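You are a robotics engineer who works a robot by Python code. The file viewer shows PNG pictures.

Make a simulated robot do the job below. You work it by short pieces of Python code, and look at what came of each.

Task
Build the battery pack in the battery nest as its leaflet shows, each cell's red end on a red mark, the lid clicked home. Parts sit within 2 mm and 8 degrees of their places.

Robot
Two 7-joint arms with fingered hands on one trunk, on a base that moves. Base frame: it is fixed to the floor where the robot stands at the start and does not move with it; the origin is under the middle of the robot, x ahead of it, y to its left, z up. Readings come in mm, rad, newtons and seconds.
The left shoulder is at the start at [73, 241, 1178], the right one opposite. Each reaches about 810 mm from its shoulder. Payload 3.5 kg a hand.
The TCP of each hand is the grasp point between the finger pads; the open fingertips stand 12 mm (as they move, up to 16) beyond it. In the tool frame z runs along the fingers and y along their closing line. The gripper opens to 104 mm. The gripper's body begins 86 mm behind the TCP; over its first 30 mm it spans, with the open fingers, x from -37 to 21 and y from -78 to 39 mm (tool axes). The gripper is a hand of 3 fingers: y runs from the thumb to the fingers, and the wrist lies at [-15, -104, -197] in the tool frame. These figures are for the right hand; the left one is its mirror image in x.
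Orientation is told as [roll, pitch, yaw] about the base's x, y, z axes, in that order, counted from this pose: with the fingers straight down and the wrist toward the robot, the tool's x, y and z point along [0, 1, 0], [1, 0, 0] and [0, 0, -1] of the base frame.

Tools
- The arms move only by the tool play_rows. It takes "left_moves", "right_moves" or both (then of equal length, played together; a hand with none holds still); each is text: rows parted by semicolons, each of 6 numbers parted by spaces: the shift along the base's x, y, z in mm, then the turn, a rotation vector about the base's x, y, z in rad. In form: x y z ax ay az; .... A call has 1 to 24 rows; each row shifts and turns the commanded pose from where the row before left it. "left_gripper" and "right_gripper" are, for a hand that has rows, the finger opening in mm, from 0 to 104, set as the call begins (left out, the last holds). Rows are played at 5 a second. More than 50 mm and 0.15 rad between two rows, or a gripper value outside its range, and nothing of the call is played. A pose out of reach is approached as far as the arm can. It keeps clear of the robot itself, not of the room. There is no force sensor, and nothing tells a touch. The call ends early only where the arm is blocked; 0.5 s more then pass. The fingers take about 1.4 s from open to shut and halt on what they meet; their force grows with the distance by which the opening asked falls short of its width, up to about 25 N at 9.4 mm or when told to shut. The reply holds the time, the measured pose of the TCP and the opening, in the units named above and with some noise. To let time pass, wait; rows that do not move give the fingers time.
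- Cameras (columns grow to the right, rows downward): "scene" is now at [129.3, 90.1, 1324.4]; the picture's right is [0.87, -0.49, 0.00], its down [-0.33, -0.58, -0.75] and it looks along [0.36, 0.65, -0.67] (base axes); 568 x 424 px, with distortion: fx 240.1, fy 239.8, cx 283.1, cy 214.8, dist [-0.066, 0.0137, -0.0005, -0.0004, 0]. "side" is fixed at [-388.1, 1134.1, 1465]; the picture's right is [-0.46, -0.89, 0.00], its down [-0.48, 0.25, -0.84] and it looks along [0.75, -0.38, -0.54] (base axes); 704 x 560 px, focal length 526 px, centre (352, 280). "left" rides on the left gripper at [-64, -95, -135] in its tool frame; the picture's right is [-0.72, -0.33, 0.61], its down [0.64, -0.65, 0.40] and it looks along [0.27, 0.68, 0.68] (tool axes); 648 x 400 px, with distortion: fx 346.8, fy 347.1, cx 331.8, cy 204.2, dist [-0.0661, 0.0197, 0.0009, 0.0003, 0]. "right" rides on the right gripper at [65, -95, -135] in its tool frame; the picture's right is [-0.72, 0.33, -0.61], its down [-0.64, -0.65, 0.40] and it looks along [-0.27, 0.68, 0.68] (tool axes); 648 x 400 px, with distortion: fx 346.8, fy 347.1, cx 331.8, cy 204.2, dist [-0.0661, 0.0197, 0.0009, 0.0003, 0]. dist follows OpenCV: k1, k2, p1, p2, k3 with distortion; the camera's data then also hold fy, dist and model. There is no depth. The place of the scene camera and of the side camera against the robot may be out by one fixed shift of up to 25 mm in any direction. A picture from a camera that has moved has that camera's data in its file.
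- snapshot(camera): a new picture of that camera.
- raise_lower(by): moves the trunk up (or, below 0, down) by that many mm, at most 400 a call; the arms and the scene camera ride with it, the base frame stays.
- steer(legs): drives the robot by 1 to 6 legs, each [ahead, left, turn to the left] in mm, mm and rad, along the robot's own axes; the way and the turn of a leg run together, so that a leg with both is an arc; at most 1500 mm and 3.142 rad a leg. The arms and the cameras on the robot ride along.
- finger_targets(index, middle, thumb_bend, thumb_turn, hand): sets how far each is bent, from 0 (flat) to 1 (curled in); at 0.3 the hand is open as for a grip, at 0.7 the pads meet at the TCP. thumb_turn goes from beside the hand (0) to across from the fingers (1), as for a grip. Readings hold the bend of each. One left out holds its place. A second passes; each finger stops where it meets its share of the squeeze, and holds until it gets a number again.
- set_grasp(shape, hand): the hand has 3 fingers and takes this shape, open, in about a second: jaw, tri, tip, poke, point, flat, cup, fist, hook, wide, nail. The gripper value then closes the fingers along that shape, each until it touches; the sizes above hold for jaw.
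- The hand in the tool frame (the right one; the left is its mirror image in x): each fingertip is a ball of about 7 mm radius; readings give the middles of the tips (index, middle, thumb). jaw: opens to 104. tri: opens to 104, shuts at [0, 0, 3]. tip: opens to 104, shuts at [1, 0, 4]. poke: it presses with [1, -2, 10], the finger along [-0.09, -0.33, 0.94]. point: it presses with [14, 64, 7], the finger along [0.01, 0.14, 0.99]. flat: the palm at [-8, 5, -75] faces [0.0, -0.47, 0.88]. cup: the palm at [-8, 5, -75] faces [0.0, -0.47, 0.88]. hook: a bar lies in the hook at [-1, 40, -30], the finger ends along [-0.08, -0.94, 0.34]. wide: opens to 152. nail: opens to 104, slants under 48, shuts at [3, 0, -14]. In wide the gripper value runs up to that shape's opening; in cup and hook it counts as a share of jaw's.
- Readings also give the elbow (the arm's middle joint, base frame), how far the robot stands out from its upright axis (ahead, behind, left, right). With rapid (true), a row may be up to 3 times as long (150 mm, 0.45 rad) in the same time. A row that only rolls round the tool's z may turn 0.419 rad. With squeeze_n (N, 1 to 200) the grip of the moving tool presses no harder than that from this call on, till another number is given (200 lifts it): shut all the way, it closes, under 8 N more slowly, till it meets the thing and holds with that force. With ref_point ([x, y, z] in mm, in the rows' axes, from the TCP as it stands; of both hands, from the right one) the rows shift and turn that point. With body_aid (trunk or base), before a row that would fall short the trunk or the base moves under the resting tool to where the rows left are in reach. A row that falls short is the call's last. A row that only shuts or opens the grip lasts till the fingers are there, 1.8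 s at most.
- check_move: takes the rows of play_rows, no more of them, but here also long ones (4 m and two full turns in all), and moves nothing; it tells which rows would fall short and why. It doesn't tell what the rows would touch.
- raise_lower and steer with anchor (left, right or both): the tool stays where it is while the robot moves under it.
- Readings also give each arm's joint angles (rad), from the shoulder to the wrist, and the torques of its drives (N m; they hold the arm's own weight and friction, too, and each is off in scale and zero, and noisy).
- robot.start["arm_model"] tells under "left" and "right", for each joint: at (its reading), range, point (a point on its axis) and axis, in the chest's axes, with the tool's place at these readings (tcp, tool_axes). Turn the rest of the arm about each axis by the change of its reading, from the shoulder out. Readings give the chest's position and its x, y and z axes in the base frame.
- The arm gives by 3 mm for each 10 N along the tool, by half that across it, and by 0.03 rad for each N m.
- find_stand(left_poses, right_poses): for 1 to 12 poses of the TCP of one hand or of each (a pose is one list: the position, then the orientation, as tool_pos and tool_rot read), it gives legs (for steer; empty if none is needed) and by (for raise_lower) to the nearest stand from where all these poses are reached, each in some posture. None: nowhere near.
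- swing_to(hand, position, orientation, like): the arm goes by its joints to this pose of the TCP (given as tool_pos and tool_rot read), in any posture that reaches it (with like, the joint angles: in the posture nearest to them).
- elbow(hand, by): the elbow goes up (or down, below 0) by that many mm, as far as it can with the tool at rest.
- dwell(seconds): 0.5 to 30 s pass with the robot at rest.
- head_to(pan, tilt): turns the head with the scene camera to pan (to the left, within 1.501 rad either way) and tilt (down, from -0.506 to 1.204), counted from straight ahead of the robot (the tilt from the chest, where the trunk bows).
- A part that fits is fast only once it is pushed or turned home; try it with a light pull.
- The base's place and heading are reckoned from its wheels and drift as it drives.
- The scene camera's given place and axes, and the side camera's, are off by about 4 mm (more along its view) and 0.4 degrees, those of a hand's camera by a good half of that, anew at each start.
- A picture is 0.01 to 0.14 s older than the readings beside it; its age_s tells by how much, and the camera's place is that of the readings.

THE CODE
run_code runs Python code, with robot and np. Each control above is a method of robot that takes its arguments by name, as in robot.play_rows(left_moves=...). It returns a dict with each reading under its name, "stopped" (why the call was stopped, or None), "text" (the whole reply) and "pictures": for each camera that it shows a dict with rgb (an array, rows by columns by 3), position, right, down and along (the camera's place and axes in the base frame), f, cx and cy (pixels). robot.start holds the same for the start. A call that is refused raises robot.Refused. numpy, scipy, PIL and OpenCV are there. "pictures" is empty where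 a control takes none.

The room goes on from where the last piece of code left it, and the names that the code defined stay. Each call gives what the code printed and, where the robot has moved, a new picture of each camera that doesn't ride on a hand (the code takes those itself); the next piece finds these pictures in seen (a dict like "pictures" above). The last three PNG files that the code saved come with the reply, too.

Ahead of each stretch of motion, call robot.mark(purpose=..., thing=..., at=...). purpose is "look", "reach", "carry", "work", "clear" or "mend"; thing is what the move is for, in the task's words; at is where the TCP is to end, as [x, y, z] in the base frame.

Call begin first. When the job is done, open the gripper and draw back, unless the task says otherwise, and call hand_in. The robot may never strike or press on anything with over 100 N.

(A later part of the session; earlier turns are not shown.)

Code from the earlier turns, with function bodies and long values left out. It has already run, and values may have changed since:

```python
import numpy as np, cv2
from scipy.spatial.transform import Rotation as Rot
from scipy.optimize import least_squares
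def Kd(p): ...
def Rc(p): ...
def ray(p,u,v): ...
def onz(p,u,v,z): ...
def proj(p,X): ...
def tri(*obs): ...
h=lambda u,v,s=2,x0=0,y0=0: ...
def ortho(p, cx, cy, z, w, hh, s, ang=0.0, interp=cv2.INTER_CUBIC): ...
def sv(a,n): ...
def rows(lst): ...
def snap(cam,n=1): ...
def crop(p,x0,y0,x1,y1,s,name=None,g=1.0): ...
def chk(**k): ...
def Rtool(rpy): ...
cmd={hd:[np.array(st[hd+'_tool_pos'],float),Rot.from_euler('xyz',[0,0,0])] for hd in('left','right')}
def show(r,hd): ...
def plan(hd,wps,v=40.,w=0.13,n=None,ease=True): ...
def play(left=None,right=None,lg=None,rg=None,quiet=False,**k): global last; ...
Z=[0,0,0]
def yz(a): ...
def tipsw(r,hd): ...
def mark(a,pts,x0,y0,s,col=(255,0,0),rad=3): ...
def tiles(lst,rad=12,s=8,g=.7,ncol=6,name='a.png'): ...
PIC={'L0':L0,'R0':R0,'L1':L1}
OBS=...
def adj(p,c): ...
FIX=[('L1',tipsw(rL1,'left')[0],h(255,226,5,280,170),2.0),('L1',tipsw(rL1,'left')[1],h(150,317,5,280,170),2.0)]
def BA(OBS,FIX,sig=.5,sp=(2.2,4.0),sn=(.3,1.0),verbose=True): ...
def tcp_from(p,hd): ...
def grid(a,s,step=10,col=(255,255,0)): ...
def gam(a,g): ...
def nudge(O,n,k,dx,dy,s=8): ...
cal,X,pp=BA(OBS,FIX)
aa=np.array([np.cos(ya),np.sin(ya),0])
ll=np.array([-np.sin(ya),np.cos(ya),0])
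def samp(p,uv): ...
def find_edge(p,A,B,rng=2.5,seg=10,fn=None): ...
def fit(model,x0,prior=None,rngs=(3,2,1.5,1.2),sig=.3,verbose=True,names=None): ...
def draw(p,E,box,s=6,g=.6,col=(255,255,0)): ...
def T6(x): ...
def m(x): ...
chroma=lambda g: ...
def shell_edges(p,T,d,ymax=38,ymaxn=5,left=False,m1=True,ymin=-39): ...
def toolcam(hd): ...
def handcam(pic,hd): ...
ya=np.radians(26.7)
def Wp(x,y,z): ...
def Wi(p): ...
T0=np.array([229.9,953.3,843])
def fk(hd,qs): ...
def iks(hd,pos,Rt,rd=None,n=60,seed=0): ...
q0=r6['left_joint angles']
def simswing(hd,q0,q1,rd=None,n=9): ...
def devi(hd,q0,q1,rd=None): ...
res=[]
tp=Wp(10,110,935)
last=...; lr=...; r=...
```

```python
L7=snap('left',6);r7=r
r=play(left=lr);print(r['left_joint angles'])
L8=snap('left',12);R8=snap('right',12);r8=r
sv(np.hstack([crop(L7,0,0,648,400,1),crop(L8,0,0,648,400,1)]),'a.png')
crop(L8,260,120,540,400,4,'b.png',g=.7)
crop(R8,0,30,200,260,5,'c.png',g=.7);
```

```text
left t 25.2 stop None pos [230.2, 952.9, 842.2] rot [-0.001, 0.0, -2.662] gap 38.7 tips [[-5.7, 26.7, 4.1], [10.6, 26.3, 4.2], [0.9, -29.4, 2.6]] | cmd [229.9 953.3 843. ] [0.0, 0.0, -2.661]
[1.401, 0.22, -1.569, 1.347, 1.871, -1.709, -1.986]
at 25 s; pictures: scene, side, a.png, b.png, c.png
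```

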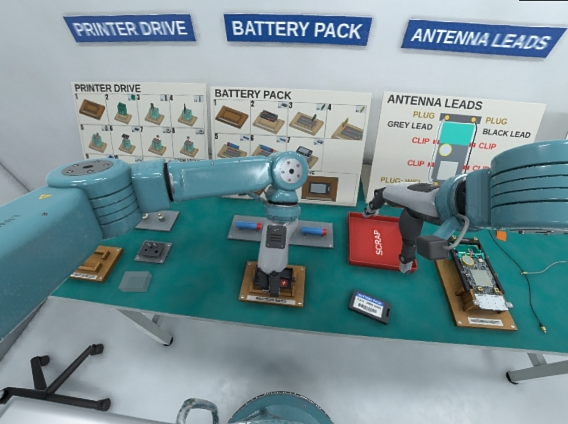

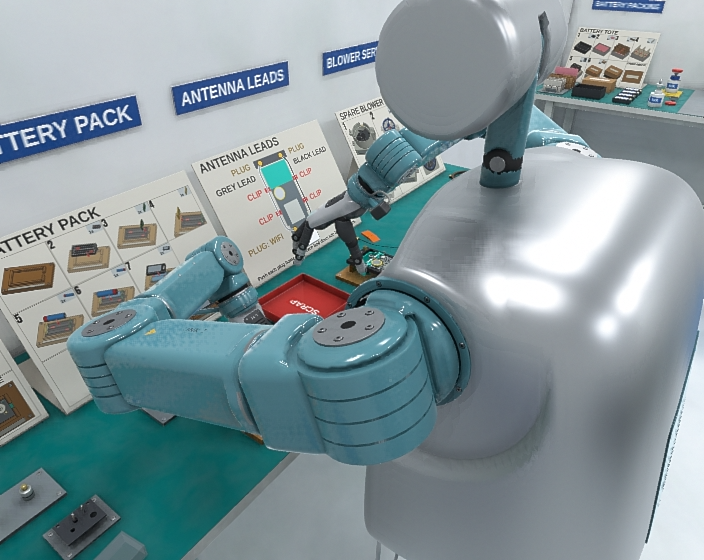

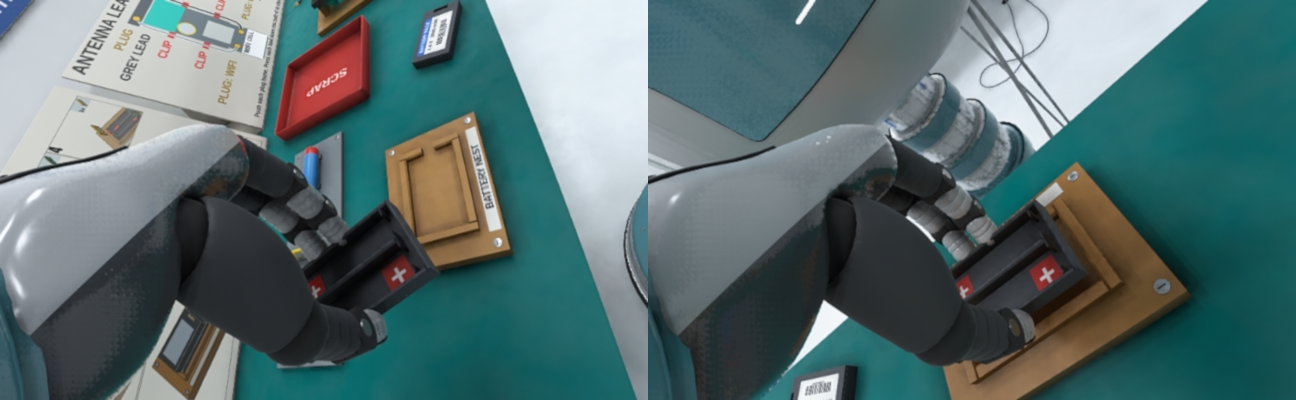

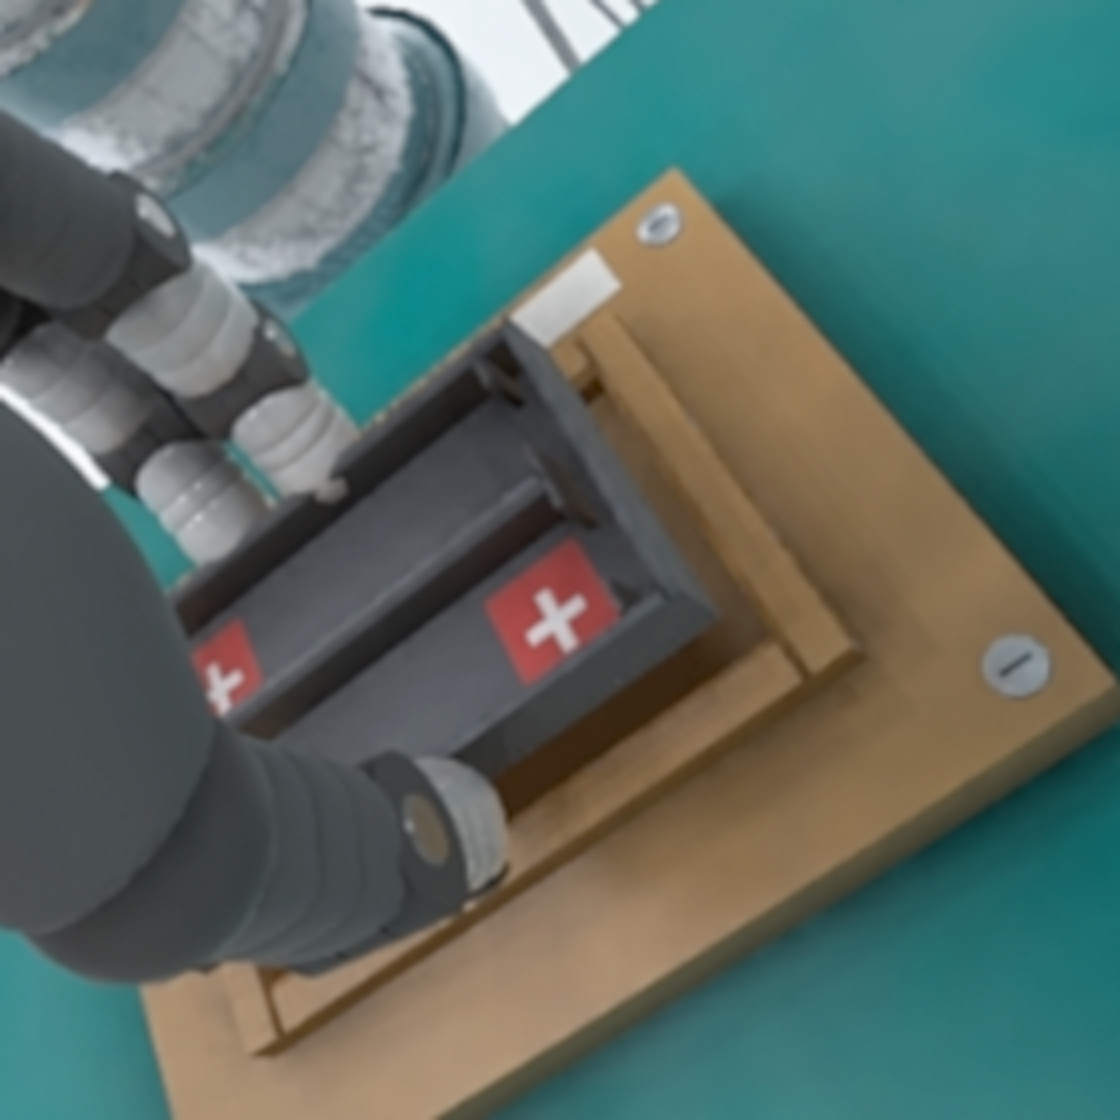

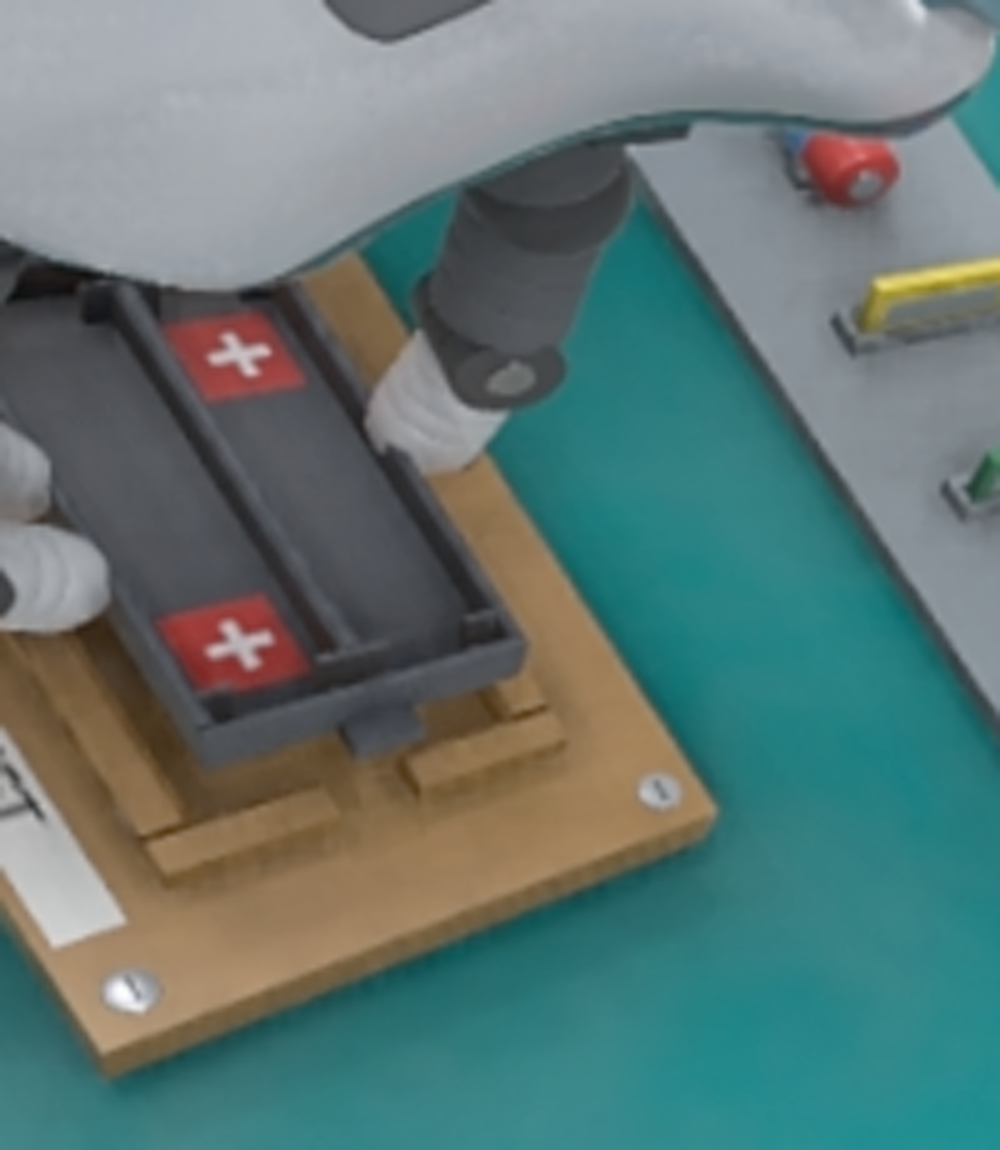

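```python
PIC.update(L7=L7,L8=L8,R8=R8)
OBS['nNL']={'L6':h(1186,616),'L7':(498,242),'L8':h(659,224,4,260,120)}
OBS['nNR']={'R6':h(53,457),'L7':(468,121),'R8':h(132,992,5,0,30)}
OBS['nFL']['L8']=h(1016,665,4,260,120);OBS['nFR']['L7']=(391.5,155);OBS['nFR']['R8']=h(660,792,5,0,30)
OBS['sp2']={'L8':h(556,620,4,260,120),'R8':h(238,354,5,0,30)}
OBS['sp1']={'L8':h(221,685,4,260,120),'R8':h(237,644,5,0,30)}
OBS['tNR']['L7']=tuple(proj(adj(L7,cal['L']),X['tNR'])[0])
for n in('lf1','lf2','lf3','lf4','lf5','lf6','tFR','tNR'): OBS[n]['R8']=tuple(proj(adj(R8,cal['R']),X[n])[0])
tiles([(PIC[k],*uv,n+' '+k) for n in('nNL','nNR','nFL','nFR','sp1','sp2','tNR','tFR','lf1','lf2','lf3','lf4','lf5','lf6') for k,uv in OBS[n].items() if k in('L7','L8','R8') or n[:2]=='nN'],ncol=7,rad=12)
```

```text
at 25 s; pictures: a.png
```

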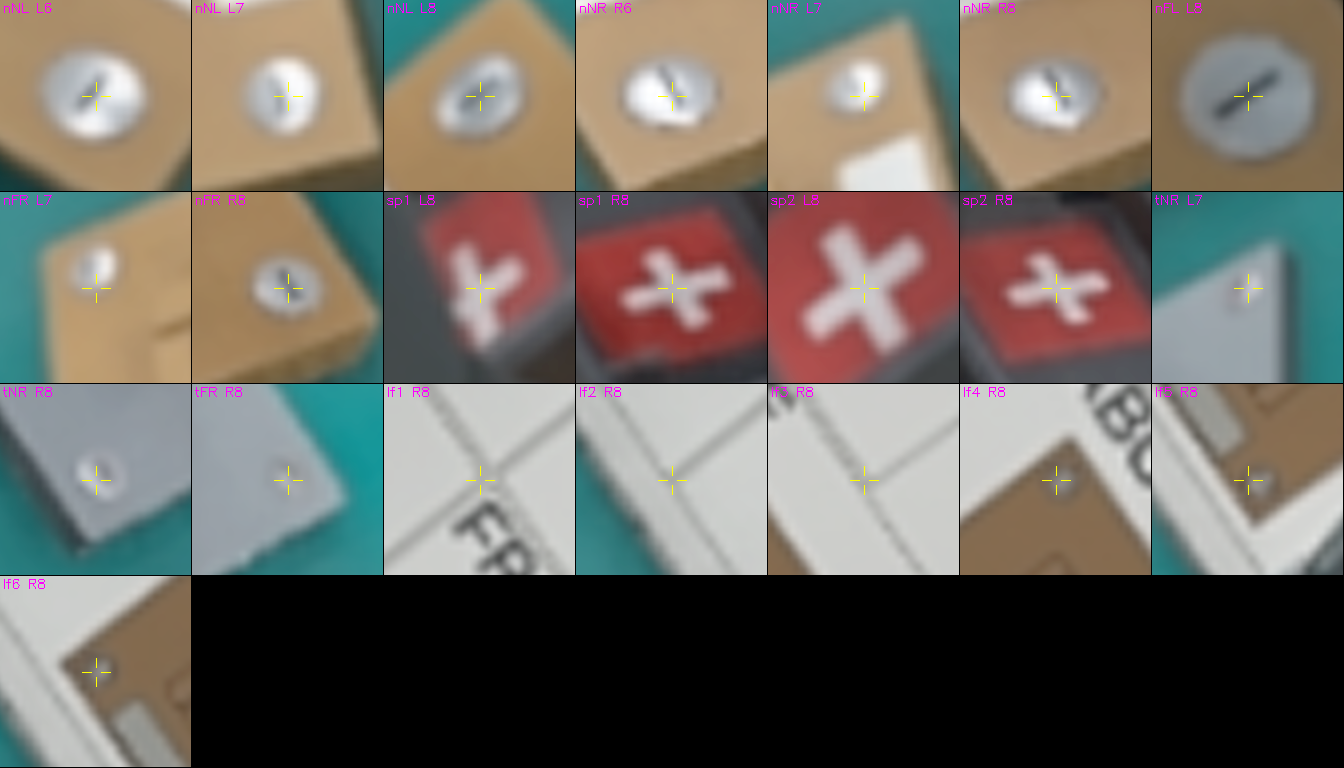

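```python
for a_ in [('nNL','L6',-2,-1),('nNL','L7',-5,0),('nNL','L8',0,0),('nNR','R6',-2,-4),('nNR','L7',-7,-9),('nNR','R8',-1,-2),('nFL','L8',-1,0),('nFR','L7',-2,-19),('nFR','R8',-1,-2),
           ('sp1','L8',-2,6),('sp1','R8',4,1),('sp2','L8',-1,0),('sp2','R8',1,0),('tNR','L7',-3,2),('tNR','R8',3,-2),('tFR','R8',2,-2),('lf1','R8',7,-3),('lf2','R8',2,-1),('lf3','R8',6,2),('lf4','R8',6,0),('lf5','R8',9,2),('lf6','R8',5,-2)]: nudge(OBS,*a_)
cal,X,pp=BA(OBS,FIX,sn=(.5,1.3),verbose=True)
for n in('nFL','nFR','nNL','nNR','sp1','sp2'): print(n,Wi(X[n]))
```

```text
cost 18.617720712852726 L [ 1.05  0.32  0.98  4.31 -3.55  0.86] [0.86 0.76 1.15 2.68 2.32 2.48] R [ 1.42  0.4   0.99 -0.37  4.97 -2.52] [1.62 1.55 1.32 2.81 2.93 2.72]
plus1 [549.39 343.04 801.82] [0.98 0.79 1.6 ]
plus2 [535.32 292.05 801.97] [0.96 0.66 1.74]
c0 [557.09 359.86 812.2 ] [1.06 0.82 1.64]
c2 [526.82 273.88 811.47] [0.94 0.61 1.76]
c3 [572.15 281.5  809.61] [1.2  0.66 1.86]
b2 [527.23 274.03 801.18] [0.94 0.62 1.8 ]
screw [631.2  201.64 807.28] [1.81 0.74 2.16]
plug2 [722.82 228.97 804.91] [3.   0.91 2.67]
leafB [814.31 433.4  801.9 ] [2.51 1.44 1.96]
leafA [ 909.96  571.51 1063.97] [2.77 1.83 1.65]
nscrew [593.1  585.25 809.38] [1.42 1.45 1.72]
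nut4a [870.9  419.09 888.86] [2.66 1.4  1.66]
nut4b [894.47 347.87 874.17] [3.58 1.31 1.99]
nFL [ 239.79 1024.65  811.16] [0.44 0.46 1.71]
nFR [294.51 915.06 811.43] [0.7  0.73 1.68]
tFR [453.09 919.65 804.42] [1.72 0.94 2.06]
tNR [393.17 889.28 805.07] [1.27 0.91 1.86]
tcFR [461.55 916.49 806.15] [1.88 0.97 2.13]
ncFL [ 243.12 1032.26  813.11] [0.56 0.66 1.84]
ncFR [303.95 911.9  811.6 ] [0.83 0.77 1.8 ]
lf1 [ 501.01 1094.68  886.4 ] [2.17 1.44 1.79]
lf2 [ 462.71 1073.58  813.54] [1.84 1.27 2.1 ]
lf3 [ 547.44 1006.22  887.83] [2.46 1.19 1.82]
lf4 [ 517.93 1040.26  869.47] [2.23 1.23 1.86]
lf5 [531.5  947.56 819.09] [2.36 1.08 2.16]
lf6 [ 493.09 1027.15  818.2 ] [2.04 1.14 2.09]
nNL [167.77 988.63 811.11] [0.59 0.45 1.5 ]
nNR [222.9  878.86 811.11] [0.56 0.9  1.7 ]
sp2 [232.38 978.76 831.65] [0.48 0.6  1.49]
sp1 [233.76 925.82 831.7 ] [0.51 0.84 1.41]
[]
{'L0': [-0.1, -0.1, 0.0, -0.1, -0.3, -0.8], 'L1': [0.3, 0.0, 0.2, 0.2, 0.2, 0.5], 'L2': [0.0, 0.1, -0.2, -0.2, 0.1, 0.2], 'L6': [-0.2, -0.1, 0.1, 0.4, -0.5, 0.4], 'L7': [0.1, -0.1, -0.0, 0.2, 0.2, -0.1], 'L8': [-0.0, 0.1, -0.1, -0.2, -0.1, -0.2], 'R0': [0.2, -0.0, 0.1, 0.1, 1.1, 0.3], 'R6': [0.0, 0.1, -0.1, -0.0, -0.0, -0.2], 'R8': [-0.2, 0.0, 0.1, -0.1, -0.5, -0.3]}
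nFL [ 39.56  61.54 811.16]
nFR [ 39.2  -60.95 811.43]
nNL [-40.96  61.72 811.11]
nNR [-41.04 -61.12 811.11]
sp1 [-10.23 -24.04 831.7 ]
sp2 [ 12.32  23.87 831.65]
at 25 s; pictures: none, as the robot has not moved
```

```python
def TW(x):
    # pose in the work frame -> base points
    R=Rot.from_euler('xyz',np.radians(x[3:6])).as_matrix();t=np.array(x[:3],float)
    return lambda *v:Wp(*(t+R@np.array(v,float)))
def box_edges(p,T,x0,x1,y0,y1,z0,z1=None):
    E=[]
    for z in ([z0] if z1 is None else [z0,z1]):
        c=[T(x0,y0,z),T(x1,y0,z),T(x1,y1,z),T(x0,y1,z)];E+=[(p,c[i],c[(i+1)%4]) for i in range(4)]
    if z1 is not None: E+=[(p,T(x,y,z0),T(x,y,z1)) for x in(x0,x1) for y in(y0,y1)]
    return E
for k in PIC: samp(PIC[k],np.zeros((1,2)));pp[k]['_f']=PIC[k]['_f']
Tn=TW([-.75,.3,0,0,0,-.1]);Ts=TW([1.05,-.09,830,0,0,-.57])
A=[]
for k,bx_ in(('L8',(300,170,490,400)),('R8',(0,60,150,250))):
    E=box_edges(pp[k],Tn,-30.5,30.5,-49,49,815.6)+box_edges(pp[k],Tn,-24.5,24.5,-43,43,815.6)+box_edges(pp[k],Ts,-22.5,22.5,-41,41,0,10.5)
    A.append(draw(PIC[k],E,bx_,5 if k=='L8' else 6,g=.7))
sv(A[0],'a.png');sv(A[1],'b.png')
```

```text
at 25 s; pictures: a.png, b.png
```

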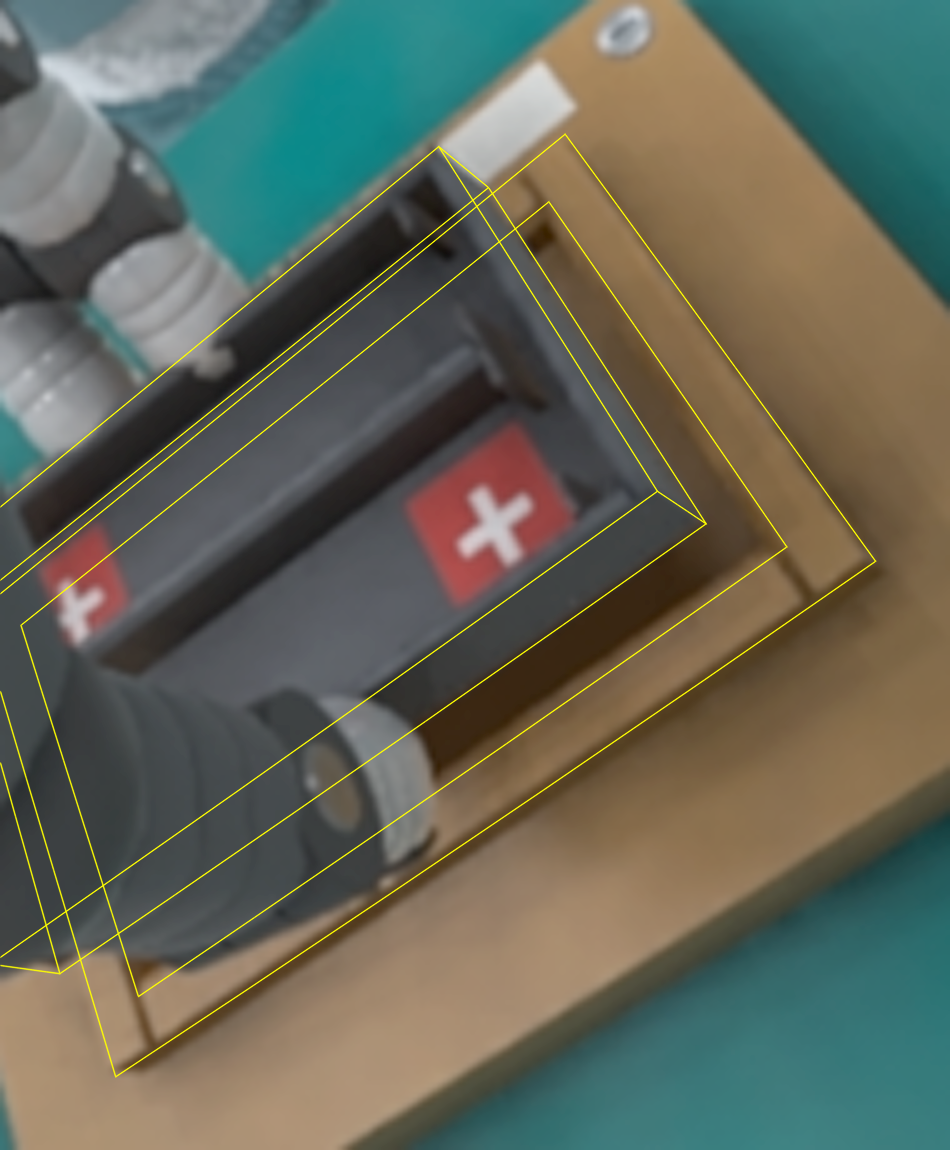

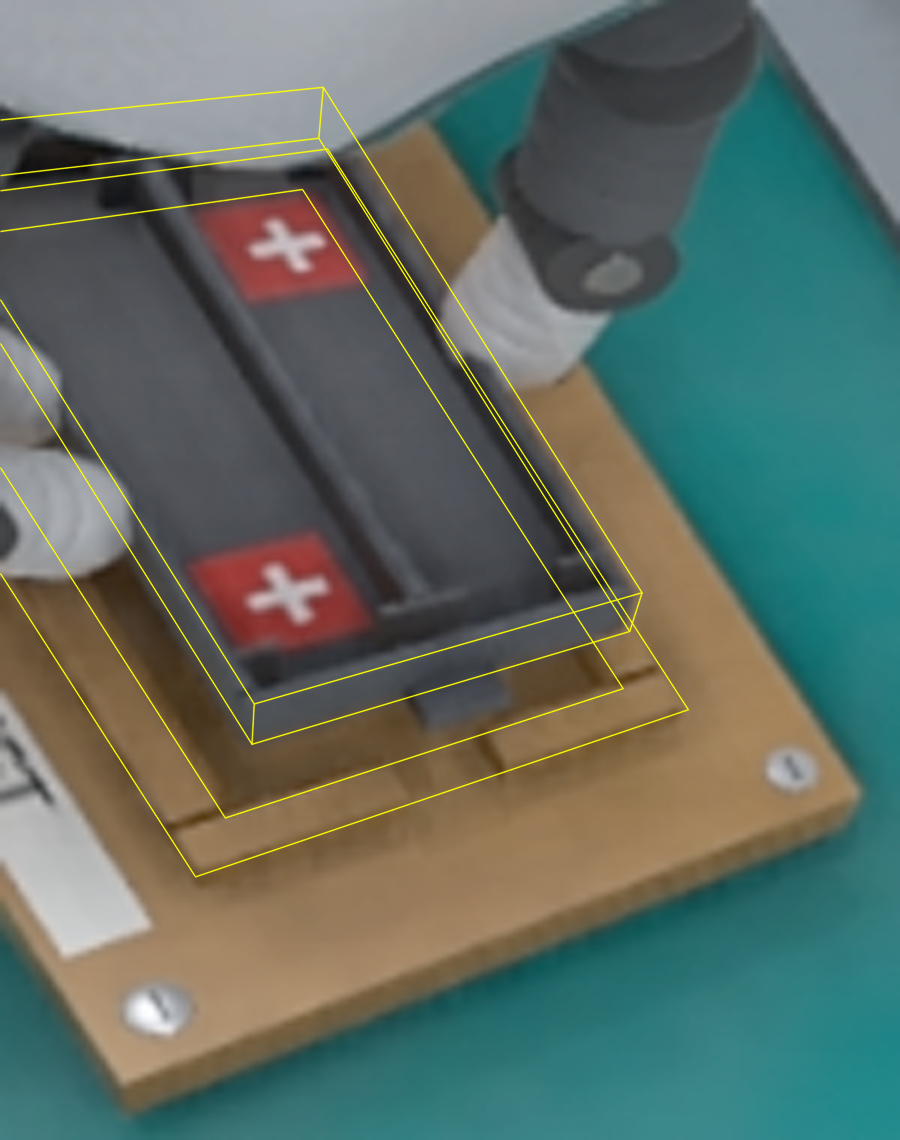

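```python
def dW(x,y,z): return aa*x+ll*y+np.array([0,0,z],float)
def rel(hd,*steps,**k):
    p=cmd[hd][0].copy();w=[]
    for s in steps:
        p=p+dW(*s[:3]);w.append((p.copy(),yz(s[3]) if len(s)>3 else Z))
    return plan(hd,w,**k)
robot.mark(purpose='carry',thing='battery shell',at=[228,953,827])
r=play(left=rel('left',(-1.8,.4,-8,.45),(0,0,-7.8),v=5))
L9=snap('left',8);R9=snap('right',8);r9=r
def pose_by(pic,hd,obs,sn=(.6,1.5),sig=.3):
    """refine a picture's pose on known landmarks"""
    c=cal[hd];n6=np.repeat(sn,3)
    f=lambda e:np.r_[np.ravel([(proj(adj(pic,c+e),Xw)[0]-uv)/sig for Xw,uv in obs]),e/n6]
    s=least_squares(f,np.zeros(6));print('pose fix',s.x,np.round(s.fun[:-6]*sig,2));samp(pic,np.zeros((1,2)));return adj(pic,c+s.x)
def screw(pic,q,Xw,rad=4.0):
    """centre of a grey screw head on the brown plate"""
    uv=proj(q,Xw)[0];d=np.linalg.norm(Xw-q['position']);R=int(rad*1.5*pic['f']/d)+4
    u0,v0=int(round(uv[0])),int(round(uv[1]));H,W=pic['rgb'].shape[:2]
    if u0-R<0 or v0-R<0 or u0+R>=W or v0+R>=H: return None
    a=pic['rgb'][v0-R:v0+R+1,u0-R:u0+R+1].astype(float);s=(a[...,0]-a[...,2])/(a.sum(-1)/3+5)
    w=np.clip((.30-s)/.25,0,1)*((a[...,0]-a[...,1])/(a.sum(-1)/3+5)>-.12)
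    n,lab=cv2.connectedComponents((w>.5).astype('u1'));k=lab[R,R]
    if k==0: return None
    mk=cv2.dilate((lab==k).astype('u1'),np.ones((3,3)));w=w*mk
    if mk[0].any() or mk[-1].any() or mk[:,0].any() or mk[:,-1].any(): return None
    yy,xx=np.mgrid[-R:R+1,-R:R+1];return np.array([u0+(w*xx).sum()/w.sum(),v0+(w*yy).sum()/w.sum()])
def reg(pic,hd,names=('nFL','nFR','nNL','nNR'),**k):
    q=adj(pic,cal[hd]);obs=[]
    for n in names:
        uv=screw(pic,q,X[n])
        if uv is not None and np.linalg.norm(uv-proj(q,X[n])[0])<7: obs.append((X[n],uv));print(n,uv,end=' ')
    if not obs: samp(pic,np.zeros((1,2)));print('no screws');return adj(pic,cal[hd])
    return pose_by(pic,hd,obs,**k)
def plus(pic,q,Xw):
    uv=proj(q,Xw)[0];d=np.linalg.norm(Xw-q['position']);R=int(7*pic['f']/d)+3
    u0,v0=int(round(uv[0])),int(round(uv[1]));a=pic['rgb'][v0-R:v0+R+1,u0-R:u0+R+1].astype(float)
    g=a[...,1];t=(g.max()+np.percentile(g,40))/2
    n,lab,stt,cen=cv2.connectedComponentsWithStats((g>t).astype('u1'))
    k=1+np.argmin(np.linalg.norm(cen[1:]-R,axis=1));w=np.clip(g-np.percentile(g,40),0,None)*cv2.dilate((lab==k).astype('u1'),np.ones((3,3)))
    yy,xx=np.mgrid[-R:R+1,-R:R+1];return np.array([u0+(w*xx).sum()/w.sum(),v0+(w*yy).sum()/w.sum()])
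qL,qR=reg(L9,'L'),reg(R9,'R')
Xp=Wp(10.5,24.3,816)
Y,e=tri((qL,*plus(L9,qL,Xp)),(qR,*plus(R9,qR,Xp)));print(Wi(Y),e)
Ts=TW([-.75,.3,814.5,0,0,-.1]);A=[]
for q,bx_ in((qL,(300,170,490,400)),(qR,(0,60,150,250))):
    E=box_edges(q,Tn,-30.5,30.5,-49,49,815.6)+box_edges(q,Ts,-22.5,22.5,-41,41,0,10.5)
    A.append(draw(q,E,bx_,5 if q is qL else 6,g=.7))
sv(A[0],'a.png');sv(A[1],'b.png')
```

```text
left t 26.6 stop None pos [228.5, 952.4, 830.5] rot [0.0, 0.001, -2.651] gap 38.8 tips [[-5.7, 26.7, 4.1], [10.6, 26.3, 4.2], [0.9, -29.4, 2.6]] | cmd [228.11 952.85 827.2 ] [0.0, 0.0, -2.654]
nFL [509.5  285.63] nNL [417.48 168.35] pose fix [-0.06  0.22 -0.3   0.1   0.11  0.31] [-0.02  0.12  0.02 -0.13]
nFR [131.55 187.98] nNR [ 26.17 227.88] pose fix [-0.02  0.01 -0.12 -0.02 -0.14  0.  ] [ 0.06 -0.03 -0.05  0.02]
[  9.79  24.27 818.88] [0.1, 0.1]
at 27 s; pictures: scene, side, a.png, b.png
```

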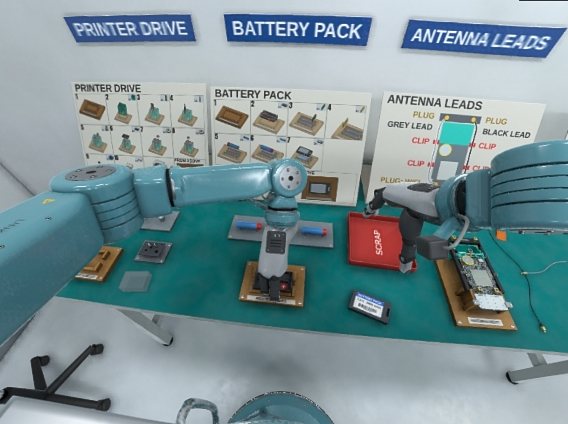

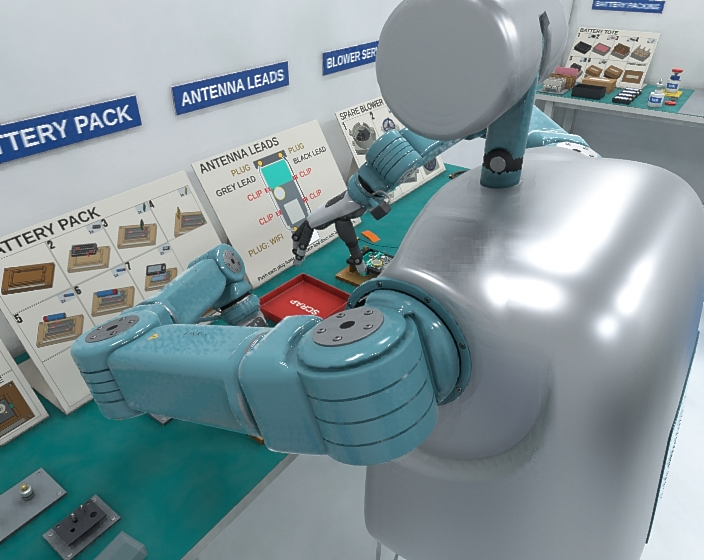

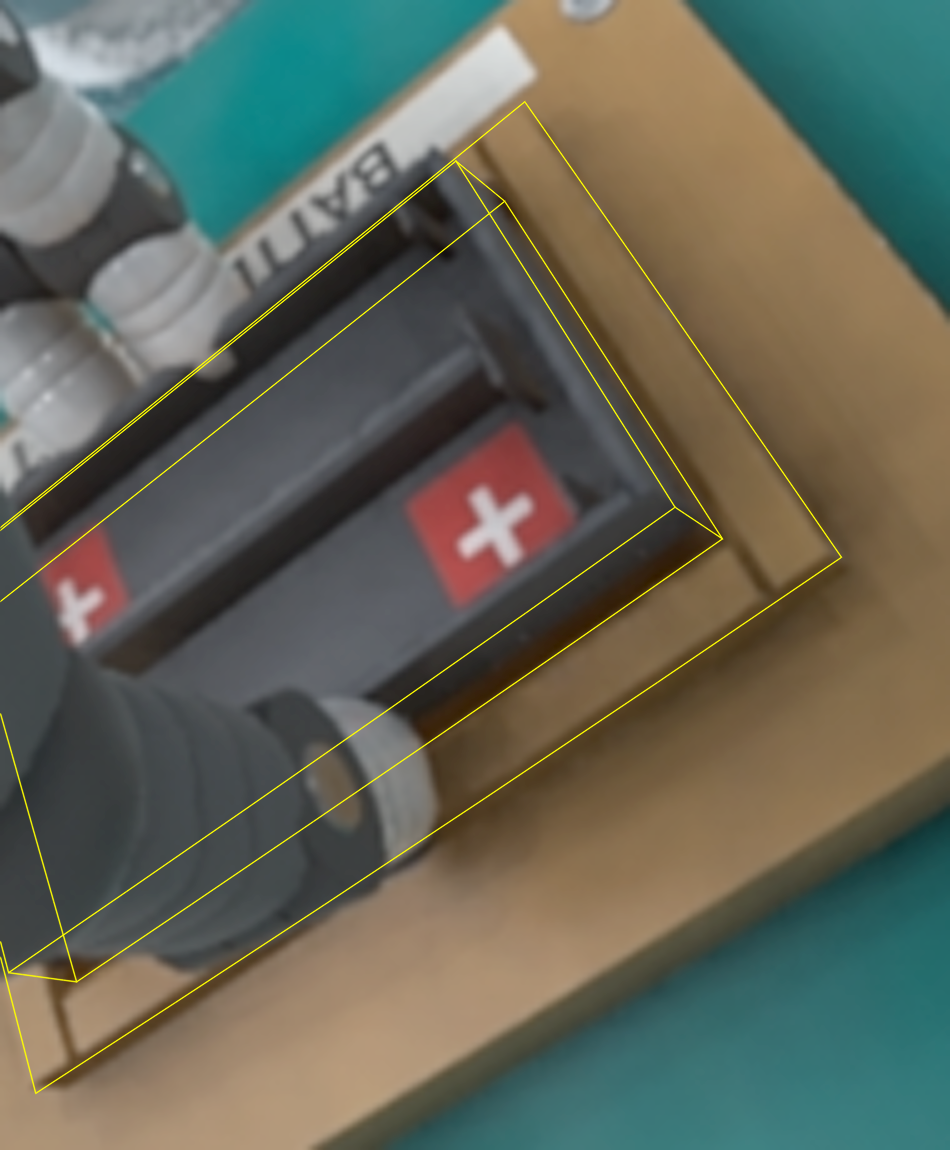

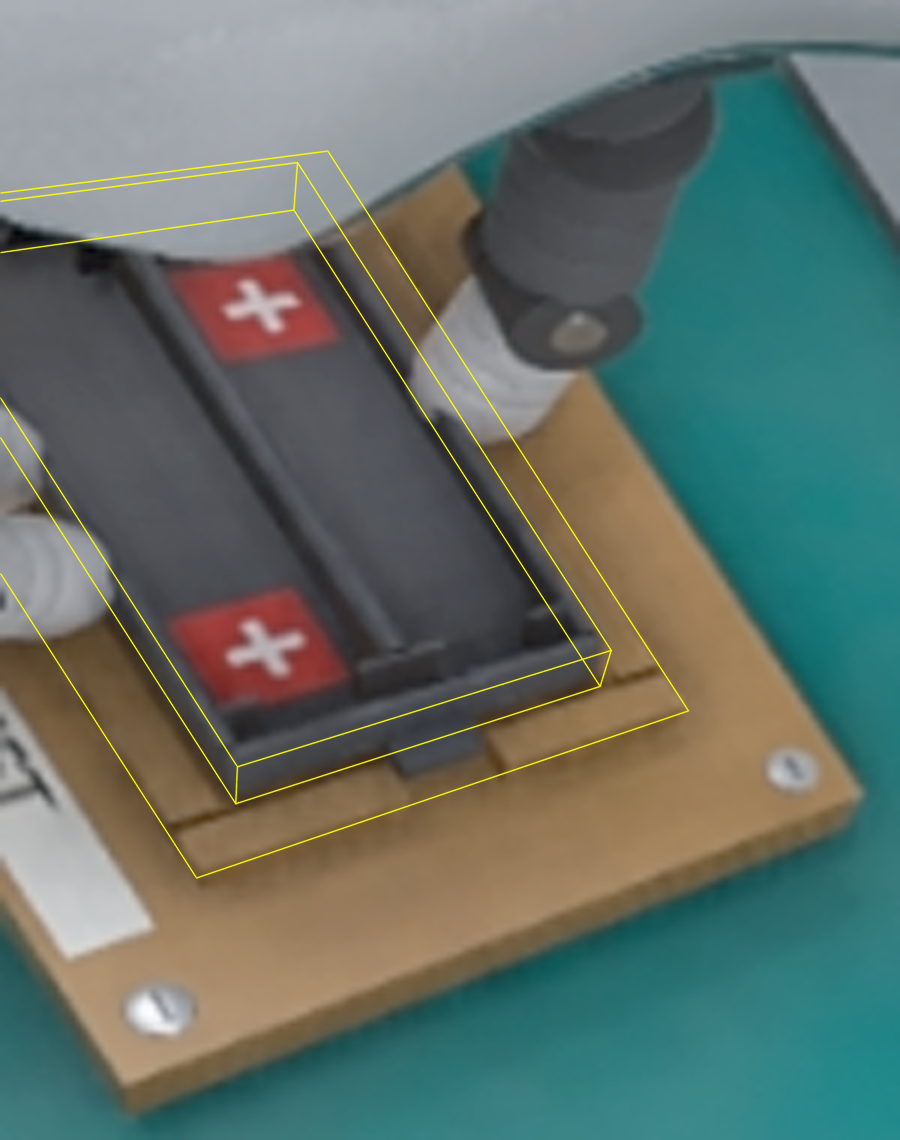

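```python
r=play(left=rel('left',(.4,0,-4),v=2,n=2));print(r['text'])
L10=snap('left',8);R10=snap('right',8)
qL,qR=reg(L10,'L'),reg(R10,'R')
Xp=Wp(10.2,24.3,815.5)
Y,e=tri((qL,*plus(L10,qL,Xp)),(qR,*plus(R10,qR,Xp)));print(Wi(Y),e)
sv(np.hstack([crop(L10,300,170,490,400,4,g=.7),crop(R10,0,40,150,270,4,g=.7)]),'a.png')
```

```text
left t 27.3 stop None pos [228.8, 952.4, 830.3] rot [-0.002, 0.001, -2.651] gap 39.3 tips [[-5.7, 26.7, 4.1], [10.6, 26.3, 4.2], [0.9, -29.4, 2.6]] | cmd [228.47 953.03 823.2 ] [0.0, 0.0, -2.654]
time: 27.3
left_tool_pos: [228.8, 952.4, 830.3]
left_tool_rot: [-0.002, 0.001, -2.651]
left_finger_gap: 39.3
left_shape: jaw
left_bend: [0.56, 0.55, 0.54, 1.0]
left_fingertips: [[-5.7, 26.7, 4.1], [10.6, 26.3, 4.2], [0.9, -29.4, 2.6]]
left_joint angles: [1.375, 0.215, -1.574, 1.332, 1.85, -1.691, -1.995]
left_joint torques: [10.6, -0.47, 2.99, -0.69, -0.95, 1.39, -0.37]
left_elbow: [93.5, 1137.0, 1077.1]
right_tool_pos: [336.1, 787.8, 981.9]
right_tool_rot: [0.004, 0.001, 0.823]
right_finger_gap: 103.7
right_shape: jaw
right_bend: [0.3, 0.3, 0.3, 0.97]
right_fingertips: [[6.3, 58.2, 3.5], [-9.8, 58.0, 4.4], [-0.3, -59.2, 1.5]]
right_joint angles: [1.871, 0.942, -1.738, 2.45, 0.976, -1.237, 1.288]
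right_joint torques: [8.97, -0.86, 5.25, 0.77, -0.41, 0.24, 0.09]
right_elbow: [360.3, 434.3, 1204.3]
left joints allow a turn about the tool's z of: [1.396, -3.491]
trunk travel left (down, up): [-275.0, 479.0]
robot x, y, heading: [-94.3, 730.3, 0.472]
stands out: [554.0, 240.0, 339.0, 533.0]
chest position: [-47.5, 749.8, 1182.4]
chest axes: [[0.8805, 0.4507, -0.1469], [-0.4557, 0.8901, -0.0001], [0.1307, 0.067, 0.9892]]
head pan, tilt: [0.099, 0.85]
nFL [509.24 284.92] nNL [417.26 167.9 ] pose fix [-0.08  0.16 -0.27  0.15  0.07  0.27] [-0.02  0.11  0.02 -0.13]
nFR [132.03 187.99] pose fix [ 1.02 -0.08  0.59  0.09  2.56  0.18] [ 0.23 -0.02]
[  9.78  24.28 818.79] [0.0, 0.0]
at 27 s; pictures: scene, side, a.png
```

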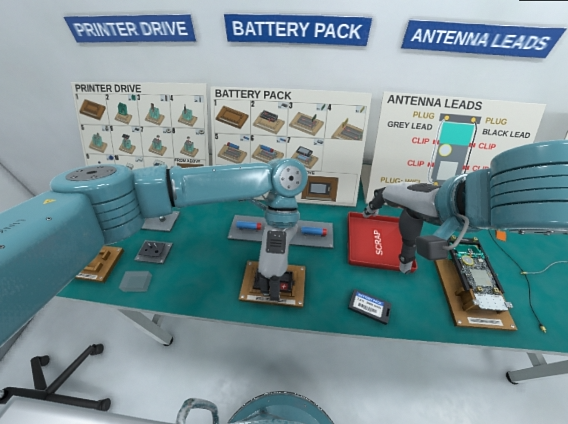

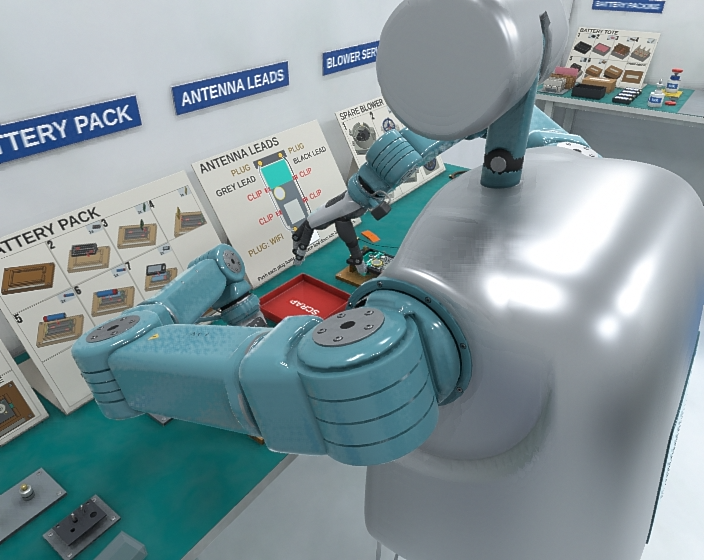

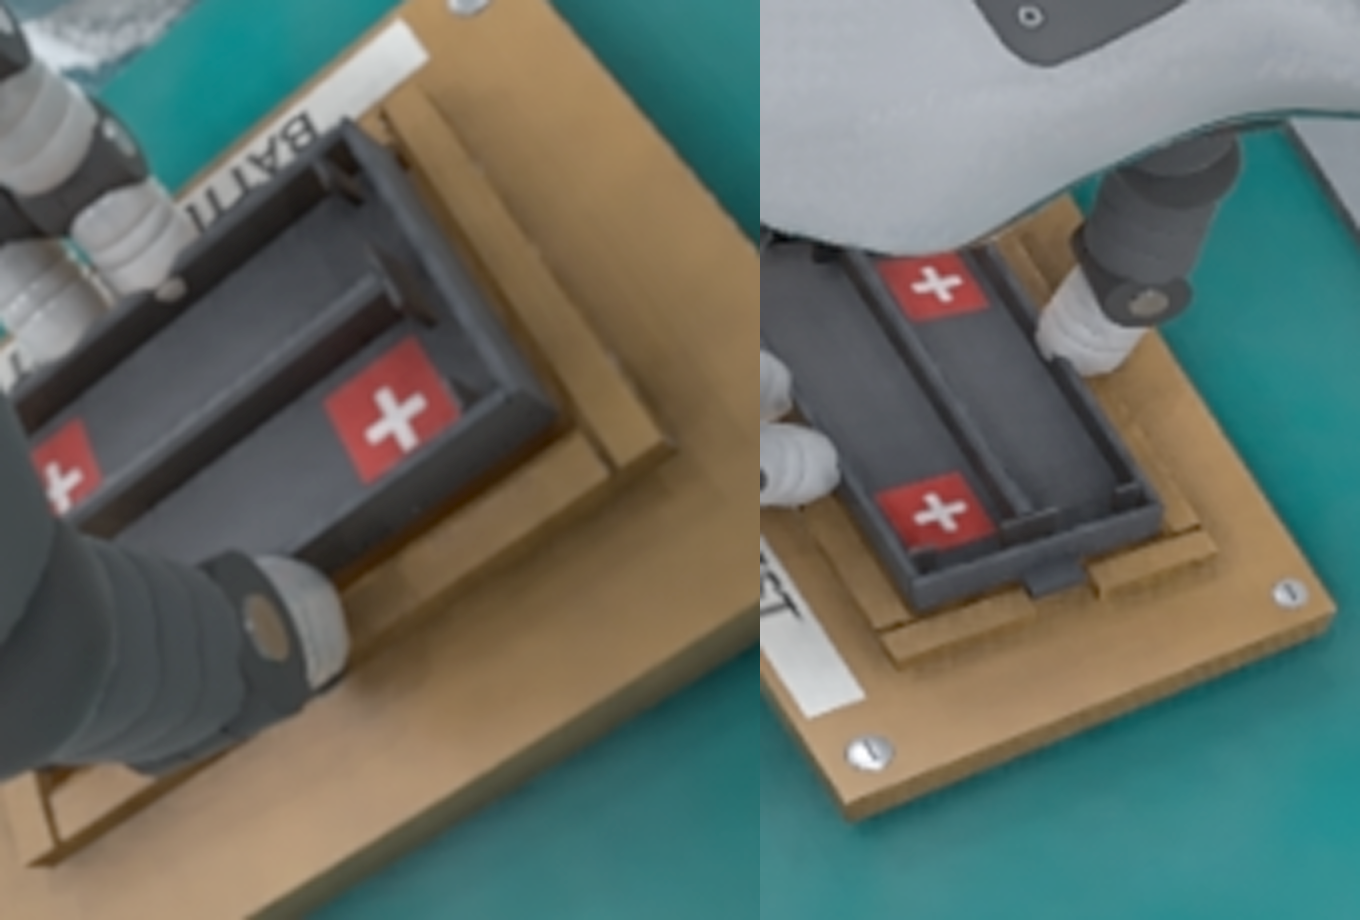

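```python
robot.mark(purpose='clear',thing='battery shell',at=[228,953,831])
r=play(left=rel('left',(0,0,6.5),n=1))
r=play(left=[np.zeros(6)]*2,lg=58)
L11=snap('left',8);R11=snap('right',8)
qL,qR=reg(L11,'L'),reg(R11,'R')
Xp=Wp(10.2,24.3,812.5)
Y,e=tri((qL,*plus(L11,qL,Xp)),(qR,*plus(R11,qR,Xp)));print(Wi(Y),e)
sv(np.hstack([crop(L11,300,170,490,400,4,g=.7),crop(R11,0,40,150,270,4,g=.7)]),'a.png')
```

```text
left t 27.9 stop None pos [228.8, 952.0, 830.2] rot [-0.002, 0.003, -2.651] gap 39.0 tips [[-5.7, 26.7, 4.1], [10.6, 26.3, 4.2], [0.9, -29.4, 2.6]] | cmd [228.47 953.03 829.7 ] [0.0, 0.0, -2.654]
left t 29.2 stop None pos [228.6, 952.0, 830.1] rot [-0.002, 0.003, -2.651] gap 58.6 tips [[-6.8, 36.0, 4.6], [11.0, 36.5, 4.0], [0.3, -36.7, 2.8]] | cmd [228.47 953.03 829.7 ] [0.0, 0.0, -2.654]
nNL [417.03 167.52] pose fix [ 0.47 -0.44 -0.16  0.56  0.62 -0.07] [ 0.07 -0.06]
nFR [131.51 188.  ] nNR [ 25.95 227.88] pose fix [ 0.57 -0.46  0.55  0.75  1.62  0.58] [-0.    0.    0.11 -0.09]
[ 10.96  24.22 812.88] [0.1, 0.1]
at 29 s; pictures: scene, side, a.png
```

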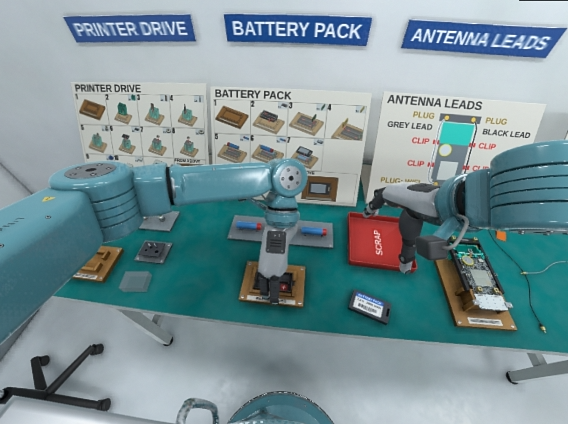

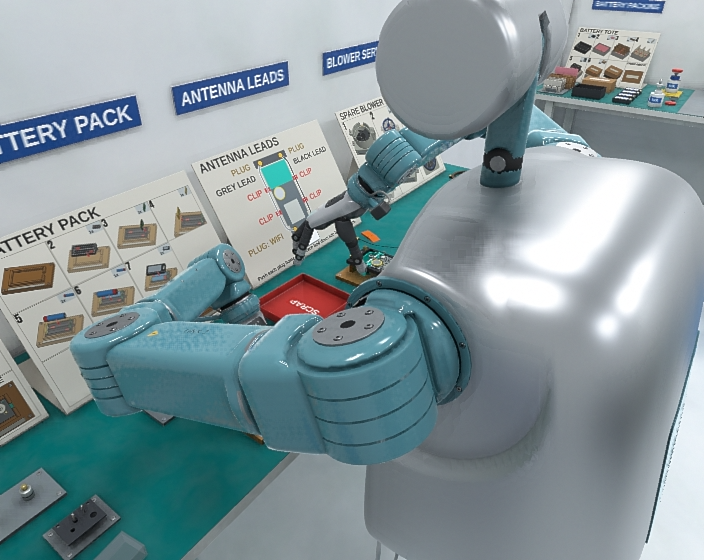

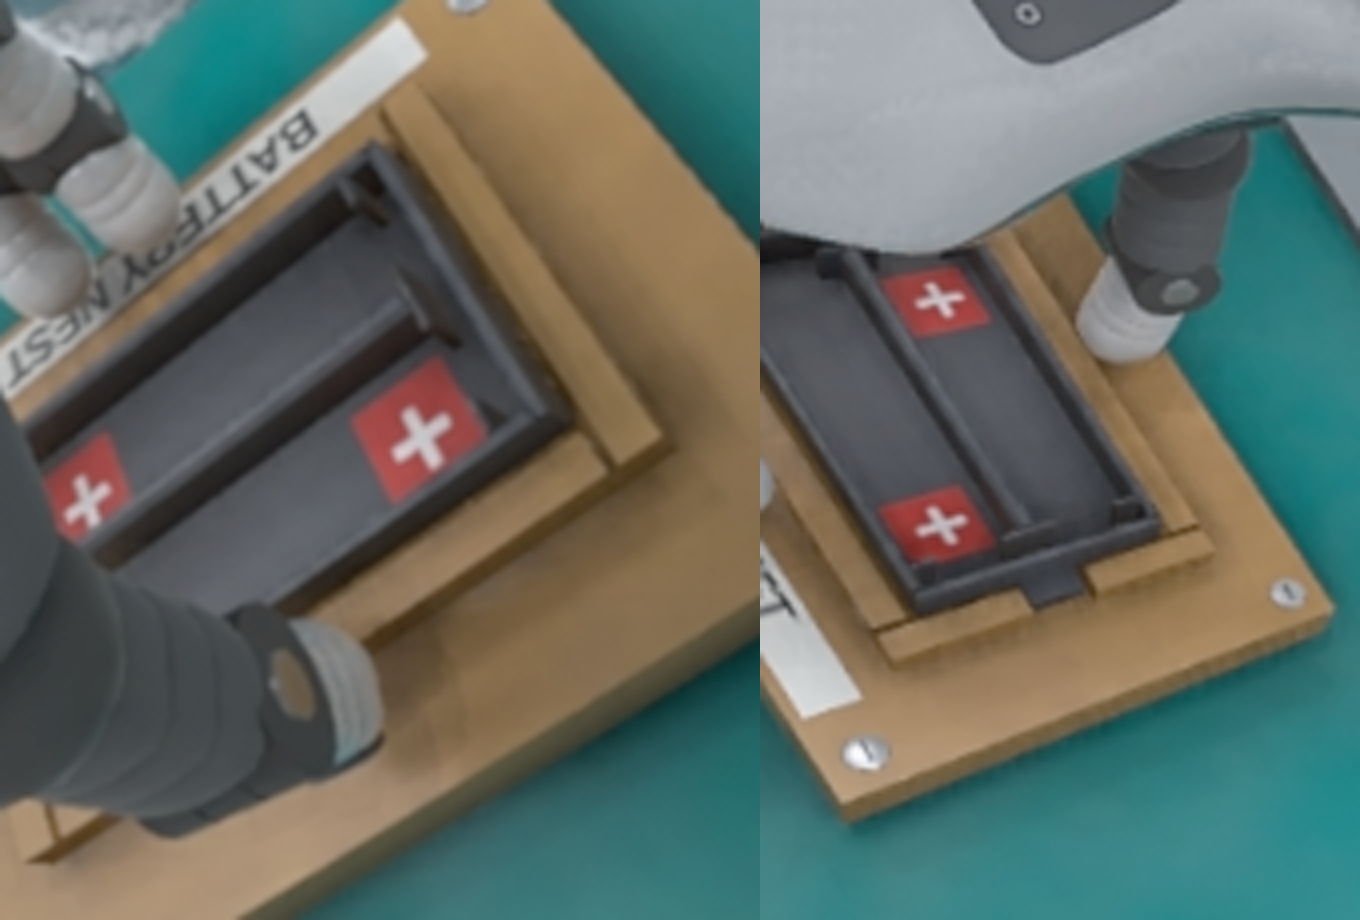

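```python
def orthoW(q,x,y,z,w,hh,s,g=.6,step=10):
    c=Wp(x,y,0);return grid(gam(ortho(q,c[0],c[1],z,w,hh,s,ya),g),s,step)
L11=snap('left',24);R11=snap('right',24)
qL,qR=reg(L11,'L'),reg(R11,'R');qL11,qR11=qL,qR
sv(np.vstack([orthoW(q,0,0,821.3,100,56,13,.5) for q in (qL,qR)]),'a.png')
sv(np.vstack([orthoW(pp[k],150,0,824,120,60,11,.8) for k in ('L6','R6')]),'b.png')
```

```text
nNL [417.03 167.52] pose fix [ 0.47 -0.44 -0.16  0.56  0.62 -0.07] [ 0.07 -0.06]
nFR [131.51 188.  ] nNR [ 25.96 227.88] pose fix [ 0.57 -0.46  0.55  0.75  1.61  0.58] [-0.    0.    0.11 -0.09]
at 29 s; pictures: a.png, b.png
```

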